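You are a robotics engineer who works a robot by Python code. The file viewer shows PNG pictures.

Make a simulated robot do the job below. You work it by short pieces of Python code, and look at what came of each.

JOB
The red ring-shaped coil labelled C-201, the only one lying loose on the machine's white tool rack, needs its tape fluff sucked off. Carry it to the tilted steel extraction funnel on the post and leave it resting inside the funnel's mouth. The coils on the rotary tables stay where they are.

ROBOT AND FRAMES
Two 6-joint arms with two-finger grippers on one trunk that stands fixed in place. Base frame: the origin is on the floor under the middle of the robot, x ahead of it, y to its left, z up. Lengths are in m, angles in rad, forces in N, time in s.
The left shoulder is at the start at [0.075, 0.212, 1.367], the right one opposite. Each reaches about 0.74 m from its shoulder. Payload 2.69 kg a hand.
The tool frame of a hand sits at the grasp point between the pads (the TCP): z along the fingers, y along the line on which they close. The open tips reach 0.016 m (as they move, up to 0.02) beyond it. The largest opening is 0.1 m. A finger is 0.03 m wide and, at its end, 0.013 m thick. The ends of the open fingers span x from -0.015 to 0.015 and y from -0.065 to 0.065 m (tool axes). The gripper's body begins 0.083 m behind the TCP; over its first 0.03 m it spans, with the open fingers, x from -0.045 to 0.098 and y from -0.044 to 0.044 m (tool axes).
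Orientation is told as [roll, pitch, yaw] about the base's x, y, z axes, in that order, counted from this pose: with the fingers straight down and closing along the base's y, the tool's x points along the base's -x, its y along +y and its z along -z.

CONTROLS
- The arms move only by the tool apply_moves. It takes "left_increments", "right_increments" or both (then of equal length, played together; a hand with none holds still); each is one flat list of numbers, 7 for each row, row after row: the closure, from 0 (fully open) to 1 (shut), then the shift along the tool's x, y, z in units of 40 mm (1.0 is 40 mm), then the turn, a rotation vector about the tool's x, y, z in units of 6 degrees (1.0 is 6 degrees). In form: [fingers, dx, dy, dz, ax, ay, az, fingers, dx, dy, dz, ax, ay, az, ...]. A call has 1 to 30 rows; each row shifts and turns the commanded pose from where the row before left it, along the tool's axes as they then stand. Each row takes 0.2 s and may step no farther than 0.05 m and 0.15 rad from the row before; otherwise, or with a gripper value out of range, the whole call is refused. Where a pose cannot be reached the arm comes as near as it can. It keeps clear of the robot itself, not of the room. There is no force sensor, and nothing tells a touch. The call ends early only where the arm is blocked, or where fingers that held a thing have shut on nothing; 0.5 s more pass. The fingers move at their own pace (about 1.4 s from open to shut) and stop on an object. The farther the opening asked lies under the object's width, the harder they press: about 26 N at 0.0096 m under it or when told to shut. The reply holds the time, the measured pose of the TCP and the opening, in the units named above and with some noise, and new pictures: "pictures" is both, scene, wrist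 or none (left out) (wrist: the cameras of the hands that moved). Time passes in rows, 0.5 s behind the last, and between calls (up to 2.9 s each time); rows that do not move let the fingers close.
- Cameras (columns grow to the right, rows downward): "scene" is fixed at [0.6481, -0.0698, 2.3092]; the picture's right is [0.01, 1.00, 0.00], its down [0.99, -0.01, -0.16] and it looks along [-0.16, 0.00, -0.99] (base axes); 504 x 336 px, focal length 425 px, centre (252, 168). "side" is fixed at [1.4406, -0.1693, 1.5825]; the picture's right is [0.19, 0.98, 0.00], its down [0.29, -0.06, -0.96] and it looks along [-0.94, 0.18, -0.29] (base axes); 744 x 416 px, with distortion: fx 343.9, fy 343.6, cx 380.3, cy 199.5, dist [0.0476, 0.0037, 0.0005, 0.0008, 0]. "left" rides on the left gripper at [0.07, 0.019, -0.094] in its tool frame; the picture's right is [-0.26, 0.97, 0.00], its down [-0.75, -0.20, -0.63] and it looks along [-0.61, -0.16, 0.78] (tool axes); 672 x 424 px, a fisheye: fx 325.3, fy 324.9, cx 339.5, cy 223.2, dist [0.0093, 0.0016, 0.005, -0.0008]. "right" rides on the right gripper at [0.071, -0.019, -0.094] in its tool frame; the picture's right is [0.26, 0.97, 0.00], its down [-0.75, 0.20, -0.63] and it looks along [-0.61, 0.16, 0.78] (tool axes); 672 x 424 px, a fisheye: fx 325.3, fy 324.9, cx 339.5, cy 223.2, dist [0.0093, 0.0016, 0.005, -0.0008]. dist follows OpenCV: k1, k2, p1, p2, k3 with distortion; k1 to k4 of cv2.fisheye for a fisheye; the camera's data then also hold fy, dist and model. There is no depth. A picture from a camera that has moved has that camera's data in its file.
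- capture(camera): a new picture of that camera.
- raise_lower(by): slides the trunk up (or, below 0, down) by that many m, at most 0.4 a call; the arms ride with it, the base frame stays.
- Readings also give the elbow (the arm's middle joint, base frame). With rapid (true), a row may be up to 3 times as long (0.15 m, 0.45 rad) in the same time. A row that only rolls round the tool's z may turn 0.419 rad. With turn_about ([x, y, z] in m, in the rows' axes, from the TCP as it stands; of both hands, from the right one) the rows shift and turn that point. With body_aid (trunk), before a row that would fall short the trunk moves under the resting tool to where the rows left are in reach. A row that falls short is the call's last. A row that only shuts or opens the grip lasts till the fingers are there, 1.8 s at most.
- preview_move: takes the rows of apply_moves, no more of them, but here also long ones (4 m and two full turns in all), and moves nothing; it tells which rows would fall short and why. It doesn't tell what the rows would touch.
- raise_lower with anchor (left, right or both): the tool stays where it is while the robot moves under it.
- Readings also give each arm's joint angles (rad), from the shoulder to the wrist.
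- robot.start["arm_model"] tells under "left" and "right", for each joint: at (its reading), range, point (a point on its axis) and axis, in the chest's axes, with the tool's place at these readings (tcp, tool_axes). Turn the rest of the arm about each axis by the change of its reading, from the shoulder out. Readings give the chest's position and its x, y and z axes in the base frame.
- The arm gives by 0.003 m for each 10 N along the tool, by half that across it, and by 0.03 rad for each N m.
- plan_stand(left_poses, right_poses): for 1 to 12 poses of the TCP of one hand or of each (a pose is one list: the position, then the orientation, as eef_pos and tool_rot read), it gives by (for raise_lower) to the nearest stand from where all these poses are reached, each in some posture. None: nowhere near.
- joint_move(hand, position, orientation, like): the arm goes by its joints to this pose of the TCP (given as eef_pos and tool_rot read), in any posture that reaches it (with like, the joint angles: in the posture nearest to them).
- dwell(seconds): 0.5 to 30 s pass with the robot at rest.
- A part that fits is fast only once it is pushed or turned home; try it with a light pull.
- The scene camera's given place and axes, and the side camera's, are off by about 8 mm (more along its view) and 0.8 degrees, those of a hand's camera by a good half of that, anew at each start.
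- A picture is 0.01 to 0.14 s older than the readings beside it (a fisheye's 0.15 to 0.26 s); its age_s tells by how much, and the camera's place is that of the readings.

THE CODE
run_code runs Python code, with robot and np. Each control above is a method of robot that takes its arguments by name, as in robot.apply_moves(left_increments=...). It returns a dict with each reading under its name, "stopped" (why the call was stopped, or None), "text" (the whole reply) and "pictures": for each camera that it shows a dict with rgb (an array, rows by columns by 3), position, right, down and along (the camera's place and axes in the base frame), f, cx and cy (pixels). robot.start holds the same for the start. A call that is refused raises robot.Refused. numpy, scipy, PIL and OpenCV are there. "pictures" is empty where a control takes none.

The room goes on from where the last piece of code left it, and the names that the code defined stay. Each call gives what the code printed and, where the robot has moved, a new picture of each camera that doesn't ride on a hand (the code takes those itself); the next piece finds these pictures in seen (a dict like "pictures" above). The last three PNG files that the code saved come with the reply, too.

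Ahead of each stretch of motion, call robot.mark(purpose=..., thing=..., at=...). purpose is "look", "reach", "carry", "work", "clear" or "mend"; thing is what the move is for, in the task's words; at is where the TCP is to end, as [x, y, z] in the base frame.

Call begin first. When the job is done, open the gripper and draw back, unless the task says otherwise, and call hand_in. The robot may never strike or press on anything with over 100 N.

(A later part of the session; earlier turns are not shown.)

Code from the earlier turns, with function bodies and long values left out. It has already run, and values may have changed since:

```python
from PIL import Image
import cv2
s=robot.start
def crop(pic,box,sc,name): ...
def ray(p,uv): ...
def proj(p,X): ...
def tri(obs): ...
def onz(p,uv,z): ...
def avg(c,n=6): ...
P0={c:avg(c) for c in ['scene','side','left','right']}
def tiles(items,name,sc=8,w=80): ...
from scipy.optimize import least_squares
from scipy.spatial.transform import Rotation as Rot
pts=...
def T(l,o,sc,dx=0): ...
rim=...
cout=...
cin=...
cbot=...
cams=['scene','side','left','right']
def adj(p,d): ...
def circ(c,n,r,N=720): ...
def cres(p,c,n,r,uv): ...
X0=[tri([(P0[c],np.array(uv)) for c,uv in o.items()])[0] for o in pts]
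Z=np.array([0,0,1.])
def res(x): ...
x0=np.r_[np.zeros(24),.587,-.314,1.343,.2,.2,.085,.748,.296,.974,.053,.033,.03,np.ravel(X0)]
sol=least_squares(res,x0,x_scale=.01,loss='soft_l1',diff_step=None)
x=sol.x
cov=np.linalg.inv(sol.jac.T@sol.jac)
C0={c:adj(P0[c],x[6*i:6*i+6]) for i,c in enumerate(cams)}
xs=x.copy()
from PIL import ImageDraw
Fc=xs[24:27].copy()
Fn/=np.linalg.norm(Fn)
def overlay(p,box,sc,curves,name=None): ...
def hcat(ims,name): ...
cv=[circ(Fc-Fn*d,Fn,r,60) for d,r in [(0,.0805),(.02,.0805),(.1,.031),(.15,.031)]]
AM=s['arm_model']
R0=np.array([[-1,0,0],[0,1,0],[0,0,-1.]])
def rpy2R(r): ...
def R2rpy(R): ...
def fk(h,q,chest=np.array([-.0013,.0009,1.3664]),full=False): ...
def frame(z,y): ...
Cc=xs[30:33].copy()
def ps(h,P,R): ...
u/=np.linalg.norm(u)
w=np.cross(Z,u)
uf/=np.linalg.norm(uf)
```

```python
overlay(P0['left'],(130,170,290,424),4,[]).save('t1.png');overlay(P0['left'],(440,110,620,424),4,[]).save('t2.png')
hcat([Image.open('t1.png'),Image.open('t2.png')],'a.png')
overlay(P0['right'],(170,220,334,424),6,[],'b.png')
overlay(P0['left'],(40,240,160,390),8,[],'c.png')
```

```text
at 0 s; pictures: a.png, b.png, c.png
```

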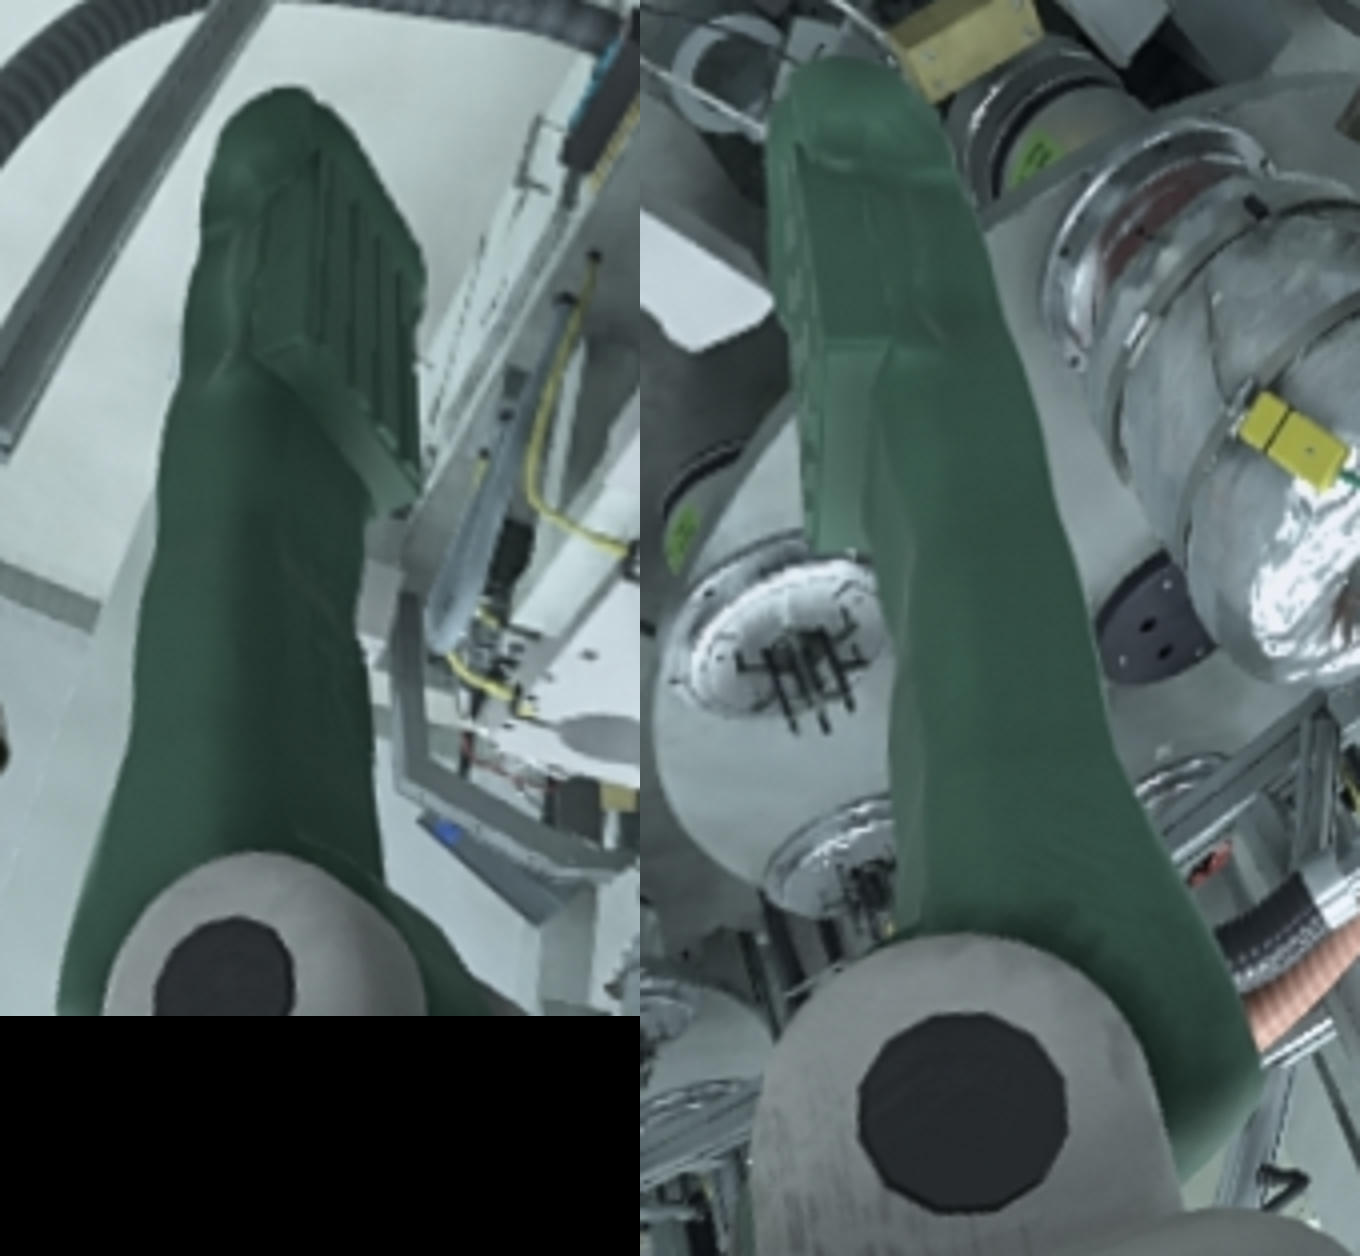

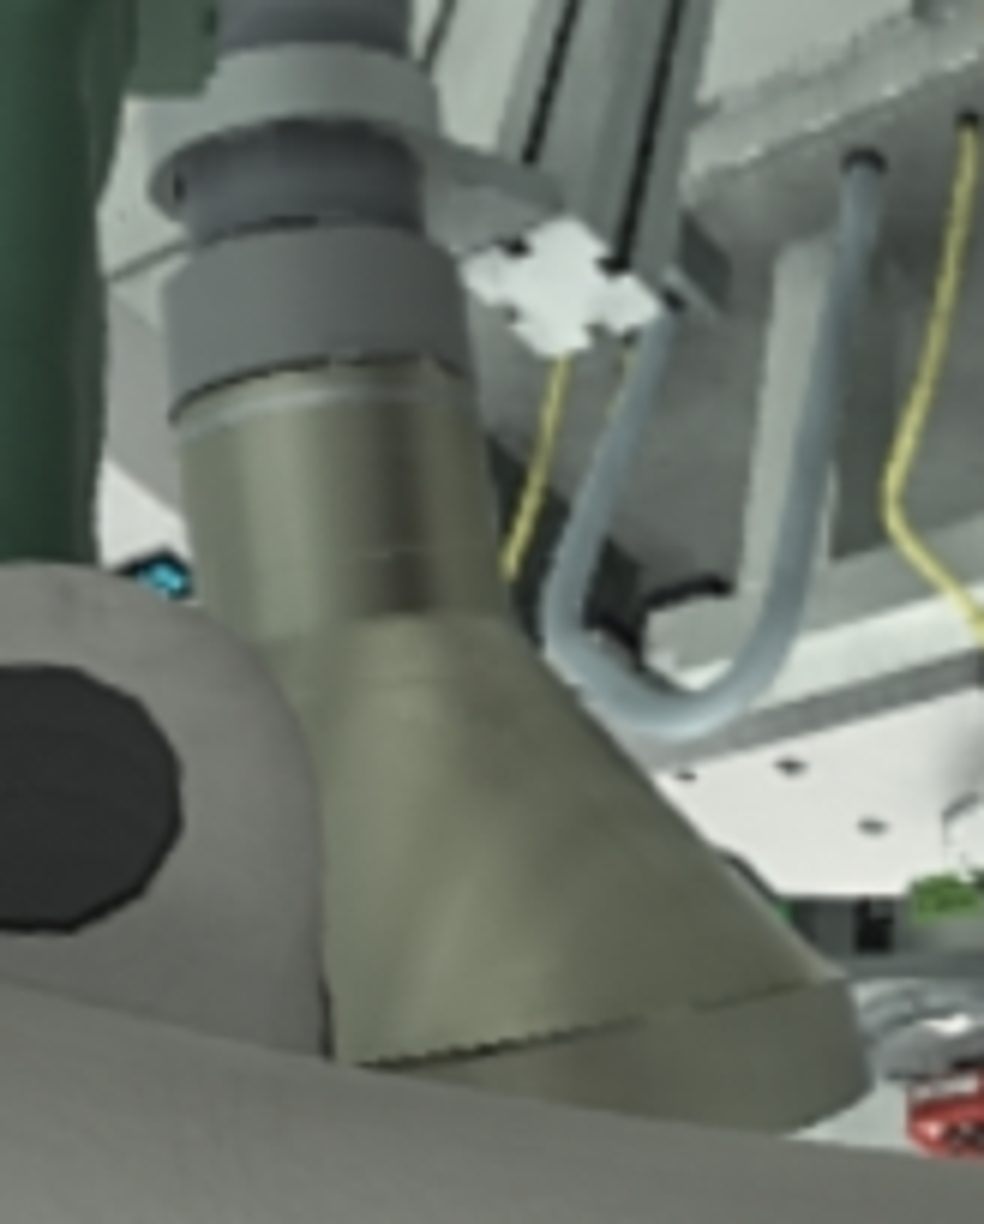

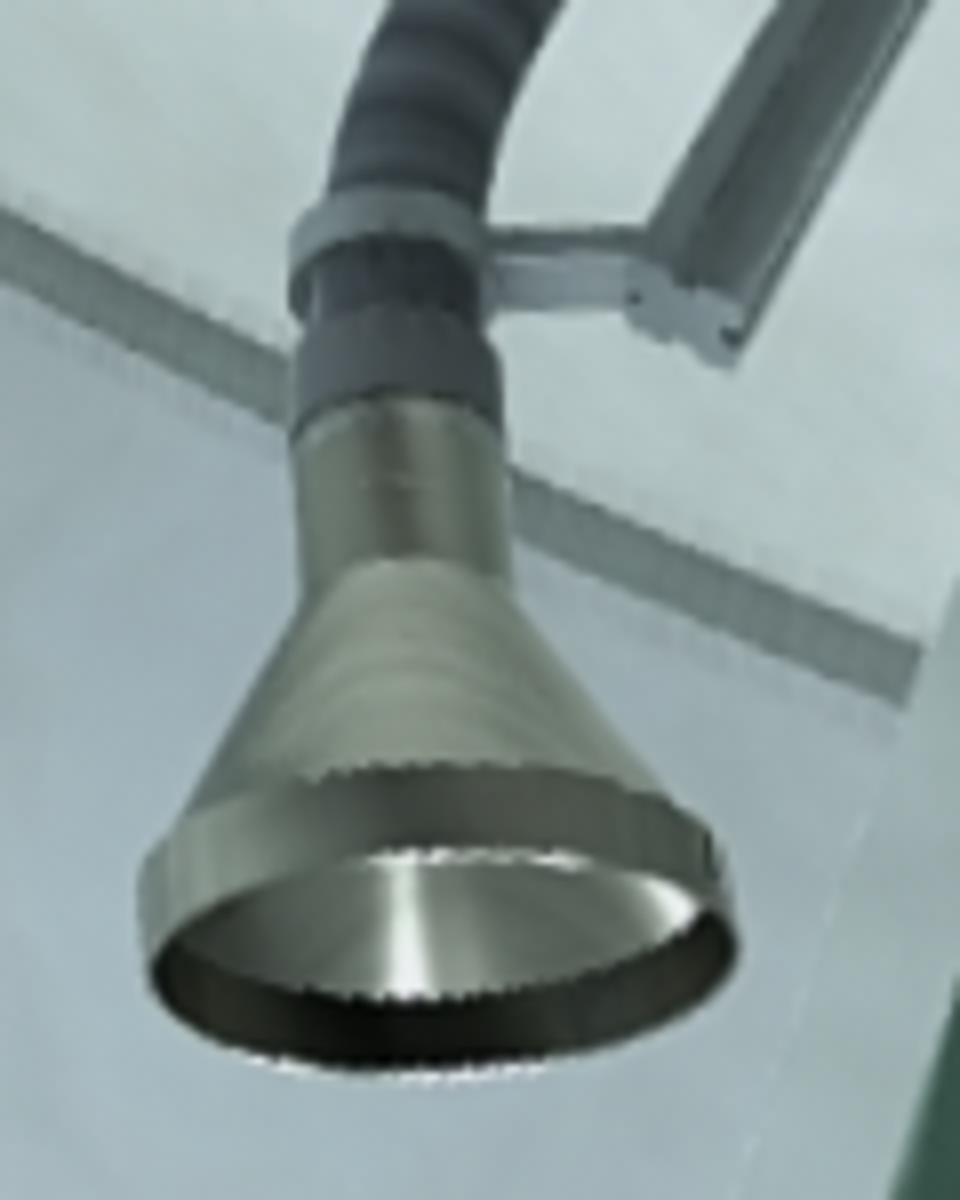

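```python
# finger geometry by mirror symmetry
Rl=rpy2R(s['left_tool_rot']);pl=np.array(s['left_eef_pos'])
tc=dict(P0['left']);tc['position']=np.array([.07,.019,-.094])
for k in ['right','down','along']: tc[k]=Rl.T@P0['left'][k]
tm=dict(tc);M=np.array([1,-1,1.])
for k in ['position','right','down','along']: tm[k]=tc[k]*M
def L(u,v): return np.array([130+u/4-.5,170+v/4-.5])
def Rr(u,v): return np.array([440+(u-640)/4-.5,110+v/4-.5])
for n,a,b in [('pivot',(225,985),(963,1113)),('pad rear near',(305,335),(820,340)),('pad rear far',(420,495),(812,548)),('pad front near',(320,150),(797,145)),('pad front far',(426,265),(775,305)),('tip',(275,90),(835,57)),('padback',(258,355),(895,345)),('outer bulge',(205,190),(955,165))]:
    print(n,tri([(tm,L(*a)),(tc,Rr(*b))]))
pts2=pts+[dict(side=(180+243/3,140+393/3),left=(40+700/8,240+325/8),right=(170+565/6,220+288/6))]
col=dict(right=T([(360,1063),(500,1045),(650,1016),(800,987)],(170,220),6),left=T([(150,860),(220,805),(320,775),(430,762),(560,768),(660,797),(712,835)],(40,240),8))
nk=dict(right=T([(260,648),(340,625),(420,614),(490,616)],(170,220),6),left=T([(310,590),(360,562),(410,557),(470,563),(508,585)],(40,240),8))
nb=dict(right=T([(178,422),(230,385),(320,364),(420,359),(466,377)],(170,220),6),left=T([(297,447),(330,412),(400,398),(470,410),(500,436)],(40,240),8),side=T([(762,445),(790,476),(840,492),(895,484)],(202,165),6,600))
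rim2=dict(rim);rim2['right']=T([(872,1085),(840,1112),(800,1131)],(170,220),6)
def res2(x):
    C={c:adj(P0[c],x[6*i:6*i+6]) for i,c in enumerate(cams)};r=[]
    for i,c in enumerate(cams):
        k=1 if i<2 else .55
        r+=list(x[6*i:6*i+3]/(.006*k))+list(x[6*i+3:6*i+6]/(.009*k))
    f=x[24:30];co=x[30:36];n=np.array([f[3],f[4],1]);n/=np.linalg.norm(n);e=x[-4:]
    for c,uv in rim2.items(): r+=list(cres(C[c],f[:3],n,f[5],uv-.5)/.7)
    for c,uv in col.items(): r+=list(cres(C[c],f[:3]-n*e[0],n,f[5]+.001,uv-.5)/.7)
    for c,uv in nk.items(): r+=list(cres(C[c],f[:3]-n*e[1],n,e[3],uv-.5)/.7)
    for c,uv in nb.items(): r+=list(cres(C[c],f[:3]-n*e[2],n,e[3],uv-.5)/.7)
    for c,uv in cout.items(): r+=list(cres(C[c],co[:3],Z,co[3],uv-.5)/.9)
    for c,uv in cin.items(): r+=list(cres(C[c],co[:3],Z,co[4],uv-.5)/.9)
    for c,uv in cbot.items(): r+=list(cres(C[c],co[:3]-Z*co[5],Z,co[3],uv-.5)/.9)
    for j,o in enumerate(pts2):
        for c,uv in o.items(): r+=list((proj(C[c],x[36+3*j:39+3*j])[0]-np.array(uv)+.5)/.6)
    return np.array(r)
x0=np.r_[xs,tri([(C0[c],np.array(uv)) for c,uv in pts2[-1].items()])[0],.022,.105,.16,.031]
sol=least_squares(res2,x0,x_scale=.01,loss='soft_l1');x=sol.x
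print(x[:24].reshape(4,6));print('funnel',x[24:30],x[-4:]);print('coil',x[30:36]);print(x[36:-4].reshape(-1,3));print(np.std(sol.fun))
cov=np.linalg.inv(sol.jac.T@sol.jac);print(np.sqrt(np.diag(cov))[24:36])
C0={c:adj(P0[c],x[6*i:6*i+6]) for i,c in enumerate(cams)};xs2=x.copy()
Fc=x[24:27].copy();Fn=np.array([x[27],x[28],1]);Fn/=np.linalg.norm(Fn);Cc=x[30:33].copy()
```

```text
pivot (array([ 0.0032,  0.0389, -0.0733]), [array([-0.1,  1.1]), array([-0.3, -1.4])])
pad rear near (array([ 0.0042,  0.0508, -0.0111]), [array([-0.1, -0.3]), array([0.1, 0.3])])
pad rear far (array([-0.0197,  0.0505, -0.0115]), [array([-0.1, -0.3]), array([0.1, 0.4])])
pad front near (array([0.0039, 0.0611, 0.0222]), [array([0.1, 0.3]), array([-0.1, -0.3])])
pad front far (array([-0.0195,  0.0596,  0.0273]), [array([0.1, 0.3]), array([-0.1, -0.3])])
tip (array([0.0074, 0.0704, 0.0339]), [array([0.1, 0.2]), array([-0. , -0.3])])
padback (array([ 0.0022,  0.0578, -0.0108]), [array([0.1, 0.6]), array([-0.2, -0.7])])
outer bulge (array([0.003 , 0.0768, 0.0178]), [array([0.5, 4.5]), array([-1.7, -5. ])])
[[ 0.0004 -0.002  -0.0034 -0.003   0.0018 -0.0123]
 [ 0.004   0.0009 -0.0001 -0.0101 -0.0125 -0.0125]
 [-0.0006 -0.0004 -0.0024  0.007  -0.0021 -0.0008]
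 [-0.0006  0.0007  0.0056  0.0004  0.0022  0.0108]]
funnel [ 0.584  -0.3085  1.3366  0.3961  0.4028  0.0809] [0.0218 0.1052 0.1561 0.0321]
coil [0.7556 0.2993 0.9531 0.0524 0.0318 0.0272]
[[ 0.7238  0.2408  0.9254]
 [ 0.6662  0.2703  0.9242]
 [ 0.6153  0.3282  0.9216]
 [ 0.2868  0.2867  0.8331]
 [ 0.3534  0.3477  0.8122]
 [ 0.1623  0.4111  0.813 ]
 [ 0.1186  0.4554  0.8115]
 [ 0.8154  0.127   0.922 ]
 [ 0.881   0.1929  0.9862]
 [ 0.5708 -0.3208  1.1172]]
0.5280680794236797
[0.0027 0.0026 0.0045 0.0069 0.008  0.0005 0.0033 0.0042 0.0045 0.0006 0.0006 0.0018]
at 0 s; pictures: none, as the robot has not moved
```

```python
IDX=[0,1,3,4,5,6]
CH0=np.array([-.0013,.0009,1.3664])
def ik(h,P,R,q0,dz=0):
    rg=np.array(AM[h]['range'])[IDX];ch=CH0+Z*dz
    def f(v):
        q=np.zeros(7);q[IDX]=v;p,r=fk(h,q,ch)
        return np.r_[p-P,.2*Rot.from_matrix(r@R.T).as_rotvec()]
    so=least_squares(f,np.clip(np.array(q0)[IDX],rg[:,0]+1e-4,rg[:,1]-1e-4),bounds=(rg[:,0],rg[:,1]))
    q=np.zeros(7);q[IDX]=so.x;return q,np.linalg.norm(so.fun)
def rows_from(P,R,poses):
    out=[]
    for g,p,r in poses:
        out+=[float(g)]+list(map(float,R.T@(p-P)/.04))+list(map(float,Rot.from_matrix(R.T@r).as_rotvec()/np.radians(6)))
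        P,R=p,r
    return out
from scipy.spatial.transform import Slerp
def lin(P,R,P1,R1,n,g):
    sl=Slerp([0,1],Rot.from_matrix([R,R1]))
    return [(g,P+(P1-P)*t,sl(t).as_matrix()) for t in np.linspace(0,1,n+1)[1:]]
for e in [0.035,.1,.2,.3,.4,.5,.6]:
    q=np.array([1.5,.1,0,e,0,.5,0]);_,_,J=fk('left',q,full=True);print(e,np.linalg.norm(J[5]-J[1]),J[1],J[5])
u=np.array([.68,.087,0]);u/=np.linalg.norm(u);w=np.cross(Z,u)
for side in [1,-1]:
  for th in [46,49,52,55,58]:
    t=np.radians(th);ph=np.arctan2(.042,.205*np.sin(t))*side
    uu=Rot.from_rotvec(Z*ph).apply(u);ww=np.cross(Z,uu)
    R=frame(uu*np.sin(t)-Z*np.cos(t),-ww);P=Cc+side*.042*ww+Z*.002
    dz=P[2]+.205*np.cos(t)-1.3664
    best=[ik('left',P,R,q0,dz) for q0 in ([.3,1.5,0,.8,-.5,1,0],[1.5,.3,0,.8,0,-.5,0])]
    print(side,th,round(dz,3),[(np.round(q,2),round(e,4)) for q,e in best])
```

```text
0.035 0.5268891799272362 [0.0876 0.208  1.3834] [0.6115 0.1704 1.3415]
0.1 0.528104114262747 [0.0876 0.208  1.3834] [0.6133 0.1658 1.3561]
0.2 0.5289071537853527 [0.0876 0.208  1.3834] [0.6142 0.1589 1.3788]
0.3 0.5284163418889284 [0.0876 0.208  1.3834] [0.6128 0.1525 1.4015]
0.4 0.5266329839627281 [0.0876 0.208  1.3834] [0.609  0.1467 1.4242]
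0.5 0.5235618255980234 [0.0876 0.208  1.3834] [0.603  0.1414 1.4465]
0.6 0.5192110485443246 [0.0876 0.208  1.3834] [0.5948 0.1367 1.4682]
1 46 -0.269 [(array([ 1.25,  0.57,  0.  ,  0.49, -2.86,  1.02,  0.21]), np.float64(0.0146)), (array([ 1.26,  0.31,  0.  ,  0.52, -0.06, -1.06, -2.62]), np.float64(0.0))]
1 49 -0.277 [(array([ 1.19,  0.58,  0.  ,  0.61, -2.86,  1.04,  0.23]), np.float64(0.0147)), (array([ 1.21,  0.31,  0.  ,  0.65, -0.08, -1.08, -2.63]), np.float64(0.0))]
1 52 -0.285 [(array([ 1.15,  0.58,  0.  ,  0.71, -2.86,  1.04,  0.24]), np.float64(0.0149)), (array([ 1.17,  0.31,  0.  ,  0.74, -0.1 , -1.08, -2.63]), np.float64(0.0))]
1 55 -0.294 [(array([ 1.12,  0.59,  0.  ,  0.78, -2.86,  1.04,  0.25]), np.float64(0.0154)), (array([ 1.13,  0.31,  0.  ,  0.81, -0.12, -1.07, -2.63]), np.float64(0.0))]
1 58 -0.303 [(array([ 1.09,  0.6 ,  0.  ,  0.85, -2.86,  1.02,  0.25]), np.float64(0.0161)), (array([ 1.1 ,  0.31,  0.  ,  0.87, -0.14, -1.06, -2.62]), np.float64(0.0))]
-1 46 -0.269 [(array([ 1.29,  0.51,  0.  ,  0.34, -2.49,  0.93, -0.41]), np.float64(0.0)), (array([ 1.16,  0.27,  0.  ,  0.86,  0.23, -1.16, -3.  ]), np.float64(0.0273))]
-1 49 -0.277 [(array([ 1.22,  0.52,  0.  ,  0.49, -2.51,  0.95, -0.34]), np.float64(0.0)), (array([ 1.13,  0.28,  0.  ,  0.91,  0.23, -1.14, -3.  ]), np.float64(0.023))]
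-1 52 -0.285 [(array([ 1.18,  0.53,  0.  ,  0.59, -2.51,  0.95, -0.29]), np.float64(0.0)), (array([ 1.11,  0.28,  0.  ,  0.95,  0.23, -1.12, -3.  ]), np.float64(0.0192))]
-1 55 -0.294 [(array([ 1.14,  0.53,  0.  ,  0.68, -2.51,  0.93, -0.26]), np.float64(0.0)), (array([ 1.53,  0.25,  0.  ,  0.03,  0.16, -0.66, -3.  ]), np.float64(0.0415))]
-1 58 -0.303 [(array([ 1.11,  0.53,  0.  ,  0.75, -2.52,  0.91, -0.23]), np.float64(0.0)), (array([ 1.11,  0.53,  0.  ,  0.75, -2.52,  0.91, -0.23]), np.float64(0.0))]
at 0 s; pictures: none, as the robot has not moved
```

```python
import time
def rv(a,t):
    K=np.array([[0,-a[2],a[1]],[a[2],0,-a[0]],[-a[1],a[0],0]]);return np.eye(3)+np.sin(t)*K+(1-np.cos(t))*K@K
MM={h:dict(a=[np.array(AM[h]['axis'][i])/np.linalg.norm(AM[h]['axis'][i]) for i in IDX],p=[np.array(AM[h]['point'][i]) for i in IDX],at=np.array(AM[h]['at'])[IDX],rg=np.array(AM[h]['range'])[IDX],tcp=np.array(AM[h]['tcp']),T=np.array(AM[h]['tool_axes']).T) for h in AM}
def fkj(h,v,dz=0):
    m=MM[h];R=np.eye(3);t=CH0+Z*dz;A=[];Pp=[]
    for i in range(6):
        a=m['a'][i];p=m['p'][i];A.append(R@a);Pp.append(R@p+t);Ri=rv(a,v[i]-m['at'][i]);t=t+R@(p-Ri@p);R=R@Ri
    P=R@m['tcp']+t;A=np.array(A);Pp=np.array(Pp)
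    return P,R@m['T'],np.vstack([np.cross(A,P-Pp).T,.2*A.T]),Pp
def ik6(h,P,R,v,dz=0,it=40):
    v=np.array(v,float);rg=MM[h]['rg']
    for k in range(it):
        p,r,J,_=fkj(h,v,dz);e=np.r_[P-p,.2*cv2.Rodrigues(R@r.T)[0].ravel()]
        n=np.linalg.norm(e)
        if n<5e-5: break
        d=np.linalg.solve(J.T@J+(1e-5+.02*n)*np.eye(6),J.T@e);d*=min(1,.3/np.abs(d).max());v=np.clip(v+d,rg[:,0],rg[:,1])
    return v,n
def pickpose(side,yaw,th,al=0,C=None,rr=.04,h=.002):
    C=Cc if C is None else C
    uu=np.array([np.cos(np.radians(yaw)),np.sin(np.radians(yaw)),0]);ww=np.cross(Z,uu);t=np.radians(th)
    R=rv(uu,-side*np.radians(al))@frame(uu*np.sin(t)-Z*np.cos(t),-ww)
    return C+side*rr*ww+Z*h,R
def margin(h,P,R,v,dz):
    v,e=ik6(h,P-u*.02,R,v,dz);v0=None
    if e>2e-4: return -99,v
    for d in np.arange(-.016,.05,.004):
        v,e=ik6(h,P+u*d,R,v,dz)
        if abs(d)<1e-6: v0=v
        if e>2e-4: break
    return round((d-.004)*1000),(v if v0 is None else v0)
t0=time.time()
for th in [44,50]:
 for side,yaws in [(1,[-5,5,15,25]),(-1,[-30,-20,-10,0])]:
  for yaw in yaws:
    P,R=pickpose(side,yaw,th);o=[]
    for dz in [-.2,-.25,-.3,-.35]:
        mg,v=margin('left',P,R,[1.2,.55,.6,-2.5,1,-.2],dz);o.append((mg,round(float(v[3]),2)))
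    mg,v=margin('left',P,R,[1.2,.3,.6,0,-1,-2.6],-.29)
    print(th,side,yaw,o,'B',mg,np.round(v[5],2),ps('left',P,R))
print(time.time()-t0)
```

```text
44 1 -5 [(-99, -2.28), (-99, -2.36), (-99, -2.42), (-99, -2.48)] B -99 -3.0 by: None
44 1 5 [(-16, -2.52), (-12, -2.56), (-12, -2.61), (-16, -2.65)] B -99 -3.0 by: None
44 1 15 [(-8, -2.8), (-4, -2.8), (-4, -2.82), (-8, -2.84)] B 0 -2.85 by: None
44 1 25 [(-99, -2.86), (-99, -2.86), (-99, -2.86), (-99, -2.86)] B 0 -2.61 by: None
44 -1 -30 [(-99, -2.06), (-16, -2.12), (-16, -2.18), (-20, -2.24)] B -99 -3.0 by: None
44 -1 -20 [(-12, -2.18), (-8, -2.24), (-8, -2.3), (-12, -2.35)] B -99 -3.0 by: None
44 -1 -10 [(-8, -2.36), (-4, -2.42), (-4, -2.47), (-8, -2.51)] B -99 -3.0 by: None
44 -1 0 [(-8, -2.62), (-4, -2.63), (-4, -2.66), (-8, -2.69)] B -16 -3.0 by: None
50 1 -5 [(-20, -2.13), (-12, -2.22), (-12, -2.31), (-12, -2.38)] B -99 -3.0 by: None
50 1 5 [(-4, -2.42), (0, -2.55), (4, -2.59), (0, -2.62)] B -12 -3.0 by: None
50 1 15 [(4, -2.83), (8, -2.84), (12, -2.83), (8, -2.83)] B 12 -2.79 by: None
50 1 25 [(-99, -2.86), (-99, -2.86), (-99, -2.86), (-99, -2.86)] B 12 -2.57 by: None
50 -1 -30 [(-16, -1.9), (-8, -1.97), (-4, -2.04), (-8, -2.11)] B -99 -3.0 by: None
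50 -1 -20 [(-4, -2.01), (4, -2.19), (4, -2.25), (4, -2.28)] B -99 -3.0 by: None
50 -1 -10 [(4, -2.34), (8, -2.43), (12, -2.46), (8, -2.48)] B -99 -3.0 by: None
50 -1 0 [(4, -2.62), (8, -2.67), (12, -2.68), (8, -2.68)] B 0 -3.0 by: None
2.411728858947754
at 0 s; pictures: scene, side
```

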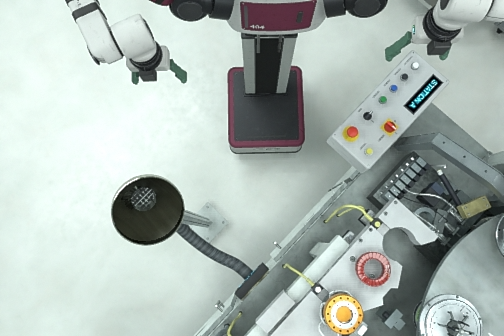

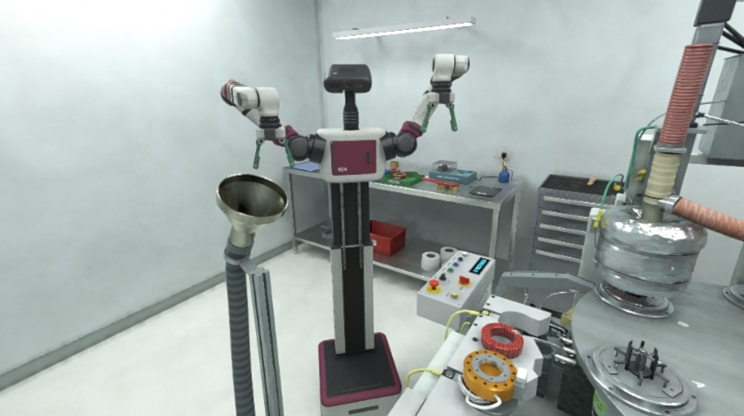

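```python
PL=np.array(s['left_eef_pos']);RL=rpy2R(s['left_tool_rot']);PR=np.array(s['right_eef_pos']);RR=rpy2R(s['right_tool_rot'])
vL=np.array(s['left_joint angles'])[IDX];vR=np.array(s['right_joint angles'])[IDX]
def swing_twist_path(P,R,P1,R1,ts,sgn):
    # z axis swings by the shortest way, roll goes the way sgn
    z0,z1=R[:,2],R1[:,2];ax=np.cross(z0,z1);an=np.arctan2(np.linalg.norm(ax),z0@z1);ax/=np.linalg.norm(ax)
    D=(rv(ax,an)@R).T@R1;ro=np.arctan2(D[1,0],D[0,0])
    if sgn and np.sign(ro)!=sgn: ro+=sgn*2*np.pi
    return [(P+(P1-P)*t,rv(ax,an*t)@R@rv(Z,ro*t)) for t in ts],ro
for side,yaw,th,al in [(1,12,52,0),(-1,-7,52,0),(1,12,56,0),(-1,-7,56,0)]:
    P,R=pickpose(side,yaw,th,al);print('=====',side,yaw,th,ps('left',P,R),margin('left',P,R,[1.2,.55,.6,-2.5,1,-.2],-.29))
    P=P+Z*.29
    path,ro=swing_twist_path(PL,RL,P-u*.02,R,np.linspace(0,1,16)[1:],-1)
    v=vL
    for p,r in path:
        v,e=ik6('left',p,r,v)
        if th==52: print(np.round(v,2),round(e,4))
    poses=[(.5,p,r) for p,r in path]+[(.5,P+u*d,R) for d in np.arange(-.015,.04,.005)]
    print(robot.preview_move(left_increments=rows_from(PL,RL,poses))['text'])
```

```text
===== 1 12 52 by: None (12, array([ 1.1872,  0.5927,  0.6075, -2.7686,  0.9633,  0.0521]))
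[ 0.2   2.57  1.74 -0.56  1.56 -2.77] 0.0033
[ 0.11  2.57  1.73 -0.57  1.42 -2.58] 0.0092
[ 0.02  2.57  1.72 -0.56  1.29 -2.38] 0.0161
[-0.07  2.57  1.7  -0.54  1.15 -2.19] 0.0239
[-0.17  2.57  1.68 -0.51  1.01 -2.  ] 0.0329
[-0.27  2.57  1.66 -0.46  0.87 -1.81] 0.0433
[-0.37  2.57  1.63 -0.4   0.74 -1.63] 0.056
[-0.47  2.57  1.6  -0.33  0.6  -1.46] 0.0716
[-0.57  2.57  1.58 -0.22  0.47 -1.31] 0.0907
[-0.67  2.57  1.57 -0.08  0.33 -1.21] 0.1139
[-0.76  2.57  1.59  0.23  0.17 -1.24] 0.1421
[-0.82  2.57  1.59  0.5   0.1  -1.23] 0.1811
[-0.9   2.57  1.52  0.59  0.1  -1.04] 0.224
[-0.98  2.57  1.44  0.67  0.1  -0.82] 0.2692
[-1.05  2.57  1.36  0.68  0.09 -0.55] 0.3151
left hand would fall short: row 1, 2, 3, 4, 5, 6, 7, 8, 9, 10, 11, 12, 13, 14, 15, 16, 17, 18, 19, 20, 21, 22, 23, 24, 25, 26 (row 1: joint 2 at its end (1 is at the shoulder); short by 0.009 m and 0.052 rad; no clear posture reaches the last pose from here; with body_aid the robot looks for a place from which the rows are in reach)
===== -1 -7 52 by: None (16, array([ 1.1879,  0.5302,  0.5898, -2.5133,  0.9545, -0.2906]))
[ 0.2   2.57  1.75 -0.54  1.55 -2.79] 0.0037
[ 0.11  2.57  1.74 -0.52  1.41 -2.62] 0.01
[ 0.02  2.57  1.74 -0.49  1.26 -2.45] 0.017
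[-0.07  2.57  1.73 -0.45  1.12 -2.29] 0.0249
[-0.17  2.57  1.72 -0.39  0.97 -2.14] 0.034
[-0.27  2.57  1.7  -0.31  0.83 -2.  ] 0.0446
[-0.36  2.57  1.69 -0.2   0.69 -1.89] 0.0577
[-0.46  2.57  1.69 -0.06  0.55 -1.8 ] 0.0741
[-0.55  2.57  1.7   0.16  0.4  -1.79] 0.0951
[-0.63  2.57  1.77  0.62  0.26 -1.99] 0.1256
[-0.7   2.57  1.79  1.19  0.27 -2.27] 0.1737
[-0.79  2.57  1.81  1.84  0.37 -2.61] 0.2365
[-0.87  2.57  1.83  2.21  0.5  -2.69] 0.292
[-0.94  2.57  1.82  2.37  0.6  -2.59] 0.3382
[-1.    2.57  1.8   2.47  0.68 -2.44] 0.3824
left hand would fall short: row 1, 2, 3, 4, 5, 6, 7, 8, 9, 10, 11, 12, 13, 14, 15, 16, 17, 18, 19, 20, 21, 22, 23, 24, 25, 26 (row 1: joint 2 at its end (1 is at the shoulder); short by 0.01 m and 0.052 rad; no clear posture reaches the last pose from here; with body_aid the robot looks for a place from which the rows are in reach)
===== 1 12 56 by: None (20, array([ 1.1173,  0.592 ,  0.7229, -2.7805,  0.9341,  0.092 ]))
left hand would fall short: row 1, 2, 3, 4, 5, 6, 7, 8, 9, 10, 11, 12, 13, 14, 15, 16, 17, 18, 19, 20, 21, 22, 23, 24, 25, 26 (row 1: joint 2 at its end (1 is at the shoulder); short by 0.009 m and 0.052 rad; no clear posture reaches the last pose from here; with body_aid the robot looks for a place from which the rows are in reach)
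===== -1 -7 56 by: -0.3 (24, array([ 1.1214,  0.531 ,  0.6882, -2.4963,  0.9094, -0.2716]))
left hand would fall short: row 1, 2, 3, 4, 5, 6, 7, 8, 9, 10, 11, 12, 13, 14, 15, 16, 17, 18, 19, 20, 21, 22, 23, 24, 25, 26 (row 1: joint 2 at its end (1 is at the shoulder); short by 0.009 m and 0.052 rad; no clear posture reaches the last pose from here; with body_aid the robot looks for a place from which the rows are in reach)
at 0 s; pictures: scene, side
```

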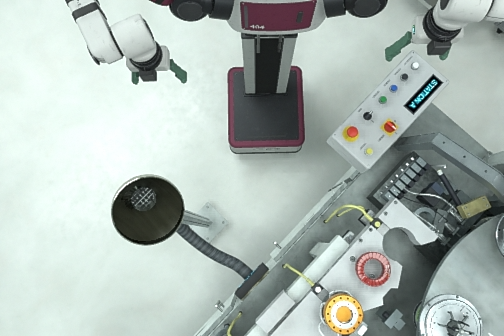

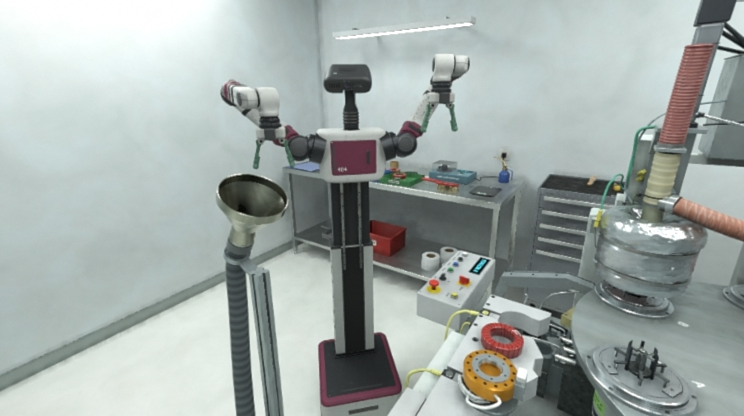

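```python
for side,yaw,th,al in [(1,10,52,0),(-1,-7,52,0)]:
    P,R=pickpose(side,yaw,th,al);P=P+Z*.29
    v1,e=ik6('left',P-u*.02,R,[1.2,.55,.6,-2.5,1,-.2]);print(v1,e)
    path=[]
    for t in np.linspace(0,1,16)[1:]:
        p,r,J,_=fkj('left',vL+(v1-vL)*t);path.append((p,r))
        if side==-1: print(p,r[:,2],np.linalg.det(J).round(5))
    poses=[(.5,p,r) for p,r in path]+[(.5,P+u*d,R) for d in np.arange(-.015,.04,.005)]
    print(robot.preview_move(left_increments=rows_from(PL,RL,poses))['text'])
print(fkj('left',vL)[0],PL,fkj('right',vR)[0],PR)
```

```text
[ 1.0811  0.6203  0.8296 -2.7229  1.073   0.0687] 4.234727084497516e-07
left hand would fall short: row 23, 24, 25, 26 (row 23: the arm is stretched; short by 0.006 m and 0.0 rad; no clear posture reaches the last pose from here; with body_aid the robot looks for a place from which the rows are in reach)
[ 1.0851  0.546   0.8332 -2.5384  1.0695 -0.1892] 1.127367334186756e-05
[0.2954 0.319  1.4575] [ 0.1493 -0.0215 -0.9886] 9e-05
[0.3232 0.3488 1.4584] [ 0.2877 -0.0435 -0.9567] 8e-05
[0.3522 0.3774 1.457 ] [ 0.4102 -0.0629 -0.9098] 6e-05
[0.3824 0.4038 1.4527] [ 0.5147 -0.0774 -0.8539] 3e-05
[0.4139 0.4272 1.4448] [ 0.6005 -0.0861 -0.7949] 0.0
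[0.4467 0.4463 1.4331] [ 0.6683 -0.0893 -0.7385] -3e-05
[0.4808 0.4597 1.4177] [ 0.7194 -0.0883 -0.689 ] -6e-05
[0.5162 0.4662 1.3987] [ 0.756  -0.0846 -0.6491] -9e-05
[0.5523 0.4645 1.377 ] [ 0.7803 -0.0802 -0.6202] -0.00012
[0.5885 0.4536 1.3534] [ 0.7945 -0.0767 -0.6024] -0.00014
[0.6238 0.433  1.3291] [ 0.8006 -0.0754 -0.5944] -0.00015
[0.657  0.4026 1.3051] [ 0.8006 -0.0768 -0.5943] -0.00016
[0.6869 0.3625 1.2826] [ 0.7962 -0.081  -0.5995] -0.00017
[0.7119 0.3136 1.2623] [ 0.7895 -0.0875 -0.6075] -0.00017
[0.7308 0.2571 1.2451] [ 0.7821 -0.0961 -0.6157] -0.00016
left hand would fall short: row 24, 25, 26 (row 24: joint 3 at its end (1 is at the shoulder); short by 0.006 m and 0.0 rad; no clear posture reaches the last pose from here; with body_aid the robot looks for a place from which the rows are in reach)
[0.2689 0.2883 1.4552] [0.269  0.2877 1.4547] [ 0.2696 -0.2866  1.3516] [ 0.2706 -0.2884  1.3501]
at 0 s; pictures: scene, side
```

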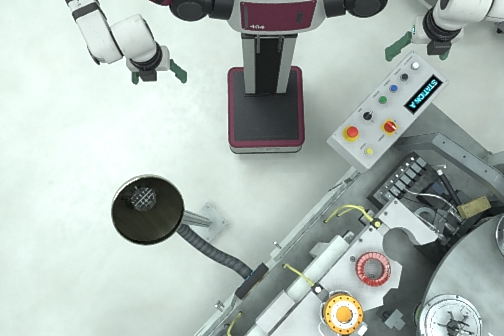

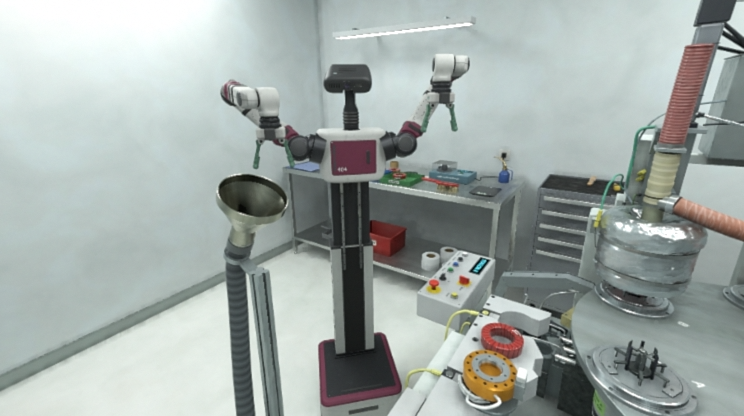

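```python
print('connector',tri([(C0['left'],np.array((603.5,220))),(C0['side'],np.array((597,218)))]))
print('vessel base',tri([(C0['left'],np.array((570,172))),(C0['side'],np.array((634,297)))]))
def boxpts(lo,hi,st):
    ax=[np.linspace(l,h,max(2,int(np.ceil((h-l)/st))+1)) for l,h in zip(lo,hi)]
    G=np.stack(np.meshgrid(*ax,indexing='ij'),-1).reshape(-1,3)
    return G[(np.isclose(G,lo)|np.isclose(G,hi)).any(1)]
FP=np.vstack([boxpts([-.014,-.004,.054],[.014,.0095,.095],.005),boxpts([-.014,0,0],[.014,.012,.054],.007)])
def fingers(g):
    a=np.arctan2(g/2-.0295,.076);c,sn=np.cos(a),np.sin(a)
    F=np.stack([FP[:,0],.0335+FP[:,1]*c+FP[:,2]*sn,-.076-FP[:,1]*sn+FP[:,2]*c],1)
    return np.vstack([F,F*[1,-1,1]])
def body(h):
    k=1 if h=='left' else -1
    return np.vstack([boxpts([-.045,-.044,-.125],[.045,.044,-.083],.012),boxpts([.045,-.01,-.125],[.098,.044,-.083],.012)*[1,k,1],boxpts([-.035,-.035,-.24],[.035,.035,-.125],.02)])
BD={h:body(h) for h in AM}
PROF=np.array([[.0808,0],[.0808,.0215],[.031,.105],[.031,.16]])
def fun_sd(X,signed=False):
    D=X-Fc;d=-D@Fn;r=np.linalg.norm(D+d[:,None]*Fn,axis=1);Q=np.stack([r,d],1);best=np.full(len(X),9.)
    for a,b in zip(PROF[:-1],PROF[1:]):
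        t=np.clip((Q-a)@(b-a)/((b-a)@(b-a)),0,1);best=np.minimum(best,np.linalg.norm(Q-a-t[:,None]*(b-a),axis=1))
    if signed: best=np.where((d>0)&(r>np.interp(d,PROF[:,1],PROF[:,0])),-best,best)
    return best-.0015
tt=np.linspace(0,2*np.pi,48,endpoint=False)
RP=np.vstack([np.stack([r*np.cos(tt),r*np.sin(tt),0*tt+z],1) for r,z in [(.0505,-.014),(.0524,-.012),(.0524,-.004),(.0524,.004),(.0524,.012),(.0505,.014),(.042,-.014),(.042,.014),(.032,-.014),(.032,.014)]])
def ring_in_tool(side,th,h):
    # h: TCP above the ring's top face
    P,R=pickpose(side,0,th,0,C=Z*.014,rr=.041,h=h);return -R.T@P,R.T
from scipy.optimize import minimize
def hgrip(th): 
    t=np.radians(abs(th));return .018*np.cos(t)+.012*np.sin(t)-.020
def place_opt(side,th,v0,dz=.012):
    c,Rr_=ring_in_tool(side,th,hgrip(th));ring=RP@Rr_.T+c;G=np.vstack([fingers(.04),BD['right']]);rg=MM['right']['rg'].copy();rg[:,0]+=.08;rg[:,1]-=.08;rg[2,0]=.5
    def cons(v):
        P,R,_,_=fkj('right',v,dz);return np.array([fun_sd(ring@R.T+P,True).min()-.002,fun_sd(G@R.T+P,True).min()-.004])*100
    def ob(v):
        P,R,_,_=fkj('right',v,dz);cc=P+R@c;return 100*np.linalg.norm(cc-(Fc-Fn*.06))+1.0*(1-(R@Rr_[:,2])@Fn)
    so=minimize(ob,v0,constraints=dict(type='ineq',fun=cons),bounds=rg,method='SLSQP',options=dict(maxiter=80,eps=1e-5))
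    P,R,_,_=fkj('right',so.x,dz);cc=P+R@c
    return so.x,P,R,cc,R@Rr_[:,2],cons(so.x)
t0=time.time();PO={}
for side in [1,-1]:
  for th in [0,15,30,45]:
    for yaw in [-20,20] if side==1 else [-60,-20]:
        c,Rr_=ring_in_tool(side,th,hgrip(th))
        P,R=pickpose(side,yaw,max(th,25),0,C=Fc+Z*.01);v0,e=ik6('right',P,R,[1.5,.5,.6,-2.5,1.6,-.2],.012)
        v,P,R,cc,n,cn=place_opt(side,th,v0);PO[side,th,yaw]=v
        print(side,th,yaw,np.round(v,2),'z',np.round(R[:,2],2),'x',np.round(R[:,0],2),'depth %.3f'%((Fc-cc)@Fn),'cz %.3f'%cc[2],np.round(n,2),np.round(cn,2))
print(time.time()-t0,Fc-Fn*.055)
```

```text
connector (array([0.5925, 0.6877, 1.1944]), [array([-1.2, -0.9]), array([ 0.7, -0.7])])
vessel base (array([0.6682, 0.7898, 0.9471]), [array([1.4, 0.7]), array([-1.3,  0.7])])
1 0 -20 [ 1.21  0.78  0.98 -2.39  1.93  0.97] z [ 0.35  0.13 -0.93] x [ 0.55 -0.83  0.09] depth 0.046 cz 1.296 [-0.35 -0.13  0.93] [-0.    0.67]
1 0 20 [ 1.21  0.77  1.   -2.45  1.93  1.14] z [ 0.37  0.07 -0.93] x [ 0.39 -0.92  0.08] depth 0.046 cz 1.296 [-0.37 -0.07  0.93] [-0.01  0.48]
1 15 -20 [ 1.32  0.78  0.7  -2.4   1.93  0.86] z [ 0.25  0.21 -0.95] x [ 0.57 -0.82 -0.03] depth 0.046 cz 1.296 [-0.09 -0.42  0.9 ] [-0.    0.69]
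1 15 20 [ 1.08  0.72  1.43 -2.59  1.93  0.9 ] z [ 0.56 -0.11 -0.82] x [ 0.57 -0.67  0.48] depth 0.036 cz 1.301 [-0.4  -0.07  0.92] [0.38 0.2 ]
1 30 -20 [ 1.2   0.8   1.04 -2.51  1.9   1.59] z [ 0.42 -0.01 -0.91] x [-0.06 -1.   -0.02] depth 0.040 cz 1.298 [-0.39 -0.49  0.78] [0.07 0.31]
1 30 20 [ 1.27  0.81  0.5  -1.73  1.93 -0.21] z [ 0.14  0.78 -0.61] x [0.95 0.06 0.3 ] depth -0.001 cz 1.324 [ 0.35 -0.64  0.68] [-0.04 -0.87]
1 45 -20 [ 1.27  0.78  0.82 -2.36  1.93  0.64] z [ 0.29  0.2  -0.93] x [ 0.76 -0.65  0.09] depth 0.045 cz 1.297 [ 0.33 -0.6   0.73] [0.   0.37]
1 45 20 [ 1.11  0.74  1.31 -2.49  1.82  0.78] z [ 0.59  0.   -0.81] x [ 0.65 -0.61  0.46] depth 0.023 cz 1.306 [ 0.04 -0.43  0.9 ] [-0.12  0.26]
-1 0 -60 [ 1.41  0.72  0.59 -2.67  1.92 -1.86] z [ 0.19  0.03 -0.98] x [-0.09  1.    0.01] depth 0.047 cz 1.295 [-0.19 -0.03  0.98] [-0.    0.47]
-1 0 -20 [ 1.47  0.67  0.5  -2.78  1.93 -2.06] z [ 0.13 -0.02 -0.99] x [-0.27  0.96 -0.06] depth 0.047 cz 1.293 [-0.13  0.02  0.99] [-0.01  0.37]
-1 15 -60 [ 0.68  0.34  0.99 -0.19  0.74 -0.66] z [0.66 0.34 0.66] x [ 0.56 -0.82 -0.14] depth -0.078 cz 1.392 [-0.5  -0.54 -0.68] [ 4.68 -5.53]
-1 15 -20 [ 1.69 -0.24  0.51 -2.65  1.92 -2.76] z [-0.03  0.15 -0.99] x [-0.92 -0.38 -0.03] depth -0.057 cz 1.267 [-0.21 -0.25  0.95] [32.12 34.63]
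-1 30 -60 [ 1.36  0.76  0.67 -2.58  1.91 -1.49] z [ 0.25  0.06 -0.97] x [0.25 0.96 0.12] depth 0.048 cz 1.294 [-0.09  0.43  0.9 ] [-0.01 -0.  ]
-1 30 -20 [ 1.11  0.82  1.36 -2.6   1.89 -0.78] z [ 0.57 -0.18 -0.8 ] x [0.61 0.75 0.26] depth 0.028 cz 1.311 [-0.18  0.53  0.83] [0.91 0.32]
-1 45 -60 [ 1.45  0.72  0.5  -2.68  1.9  -1.66] z [ 0.17  0.04 -0.98] x [0.13 0.99 0.07] depth 0.047 cz 1.296 [-0.03  0.67  0.74] [-0.    0.09]
-1 45 -20 [ 1.44  0.7   0.54 -2.74  1.92 -1.64] z [ 0.16 -0.01 -0.99] x [0.15 0.99 0.01] depth 0.049 cz 1.294 [-0.    0.71  0.71] [-0.12  0.  ]
5.792285919189453 [ 0.565  -0.3278  1.2887]
at 0 s; pictures: none, as the robot has not moved
```

```python
def edges(lo,hi,n=12):
    lo=np.array(lo);hi=np.array(hi);o=[]
    for i in range(3):
        j,k=[a for a in range(3) if a!=i]
        for a in (lo,hi):
            for b in (lo,hi):
                X=np.zeros((n,3));X[:,i]=np.linspace(lo[i],hi[i],n);X[:,j]=a[j];X[:,k]=b[k];o.append(X)
    return np.vstack(o)
E=np.vstack([edges([-.025,-.044,-.118],[.025,.044,-.083]),edges([-.045,-.017,-.115],[-.025,.017,-.083],6)])
hcat([overlay(C0['scene'],(110,20,200,100),8,[E@RR.T+PR]),overlay(C0['scene'],(110,20,200,100),8,[])],'a.png')
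hcat([overlay(C0['side'],(230,80,320,180),8,[E@RR.T+PR,fingers(.1)[::5]@RR.T+PR]),overlay(C0['side'],(400,45,490,145),8,[E@RL.T+PL,fingers(.1)[::5]@RL.T+PL])],'b.png')
hcat([overlay(C0['scene'],(380,0,470,80),8,[E@RL.T+PL,fingers(.1)[::5]@RL.T+PL]),overlay(C0['scene'],(380,0,470,80),8,[])],'c.png')
```

```text
at 0 s; pictures: a.png, b.png, c.png
```

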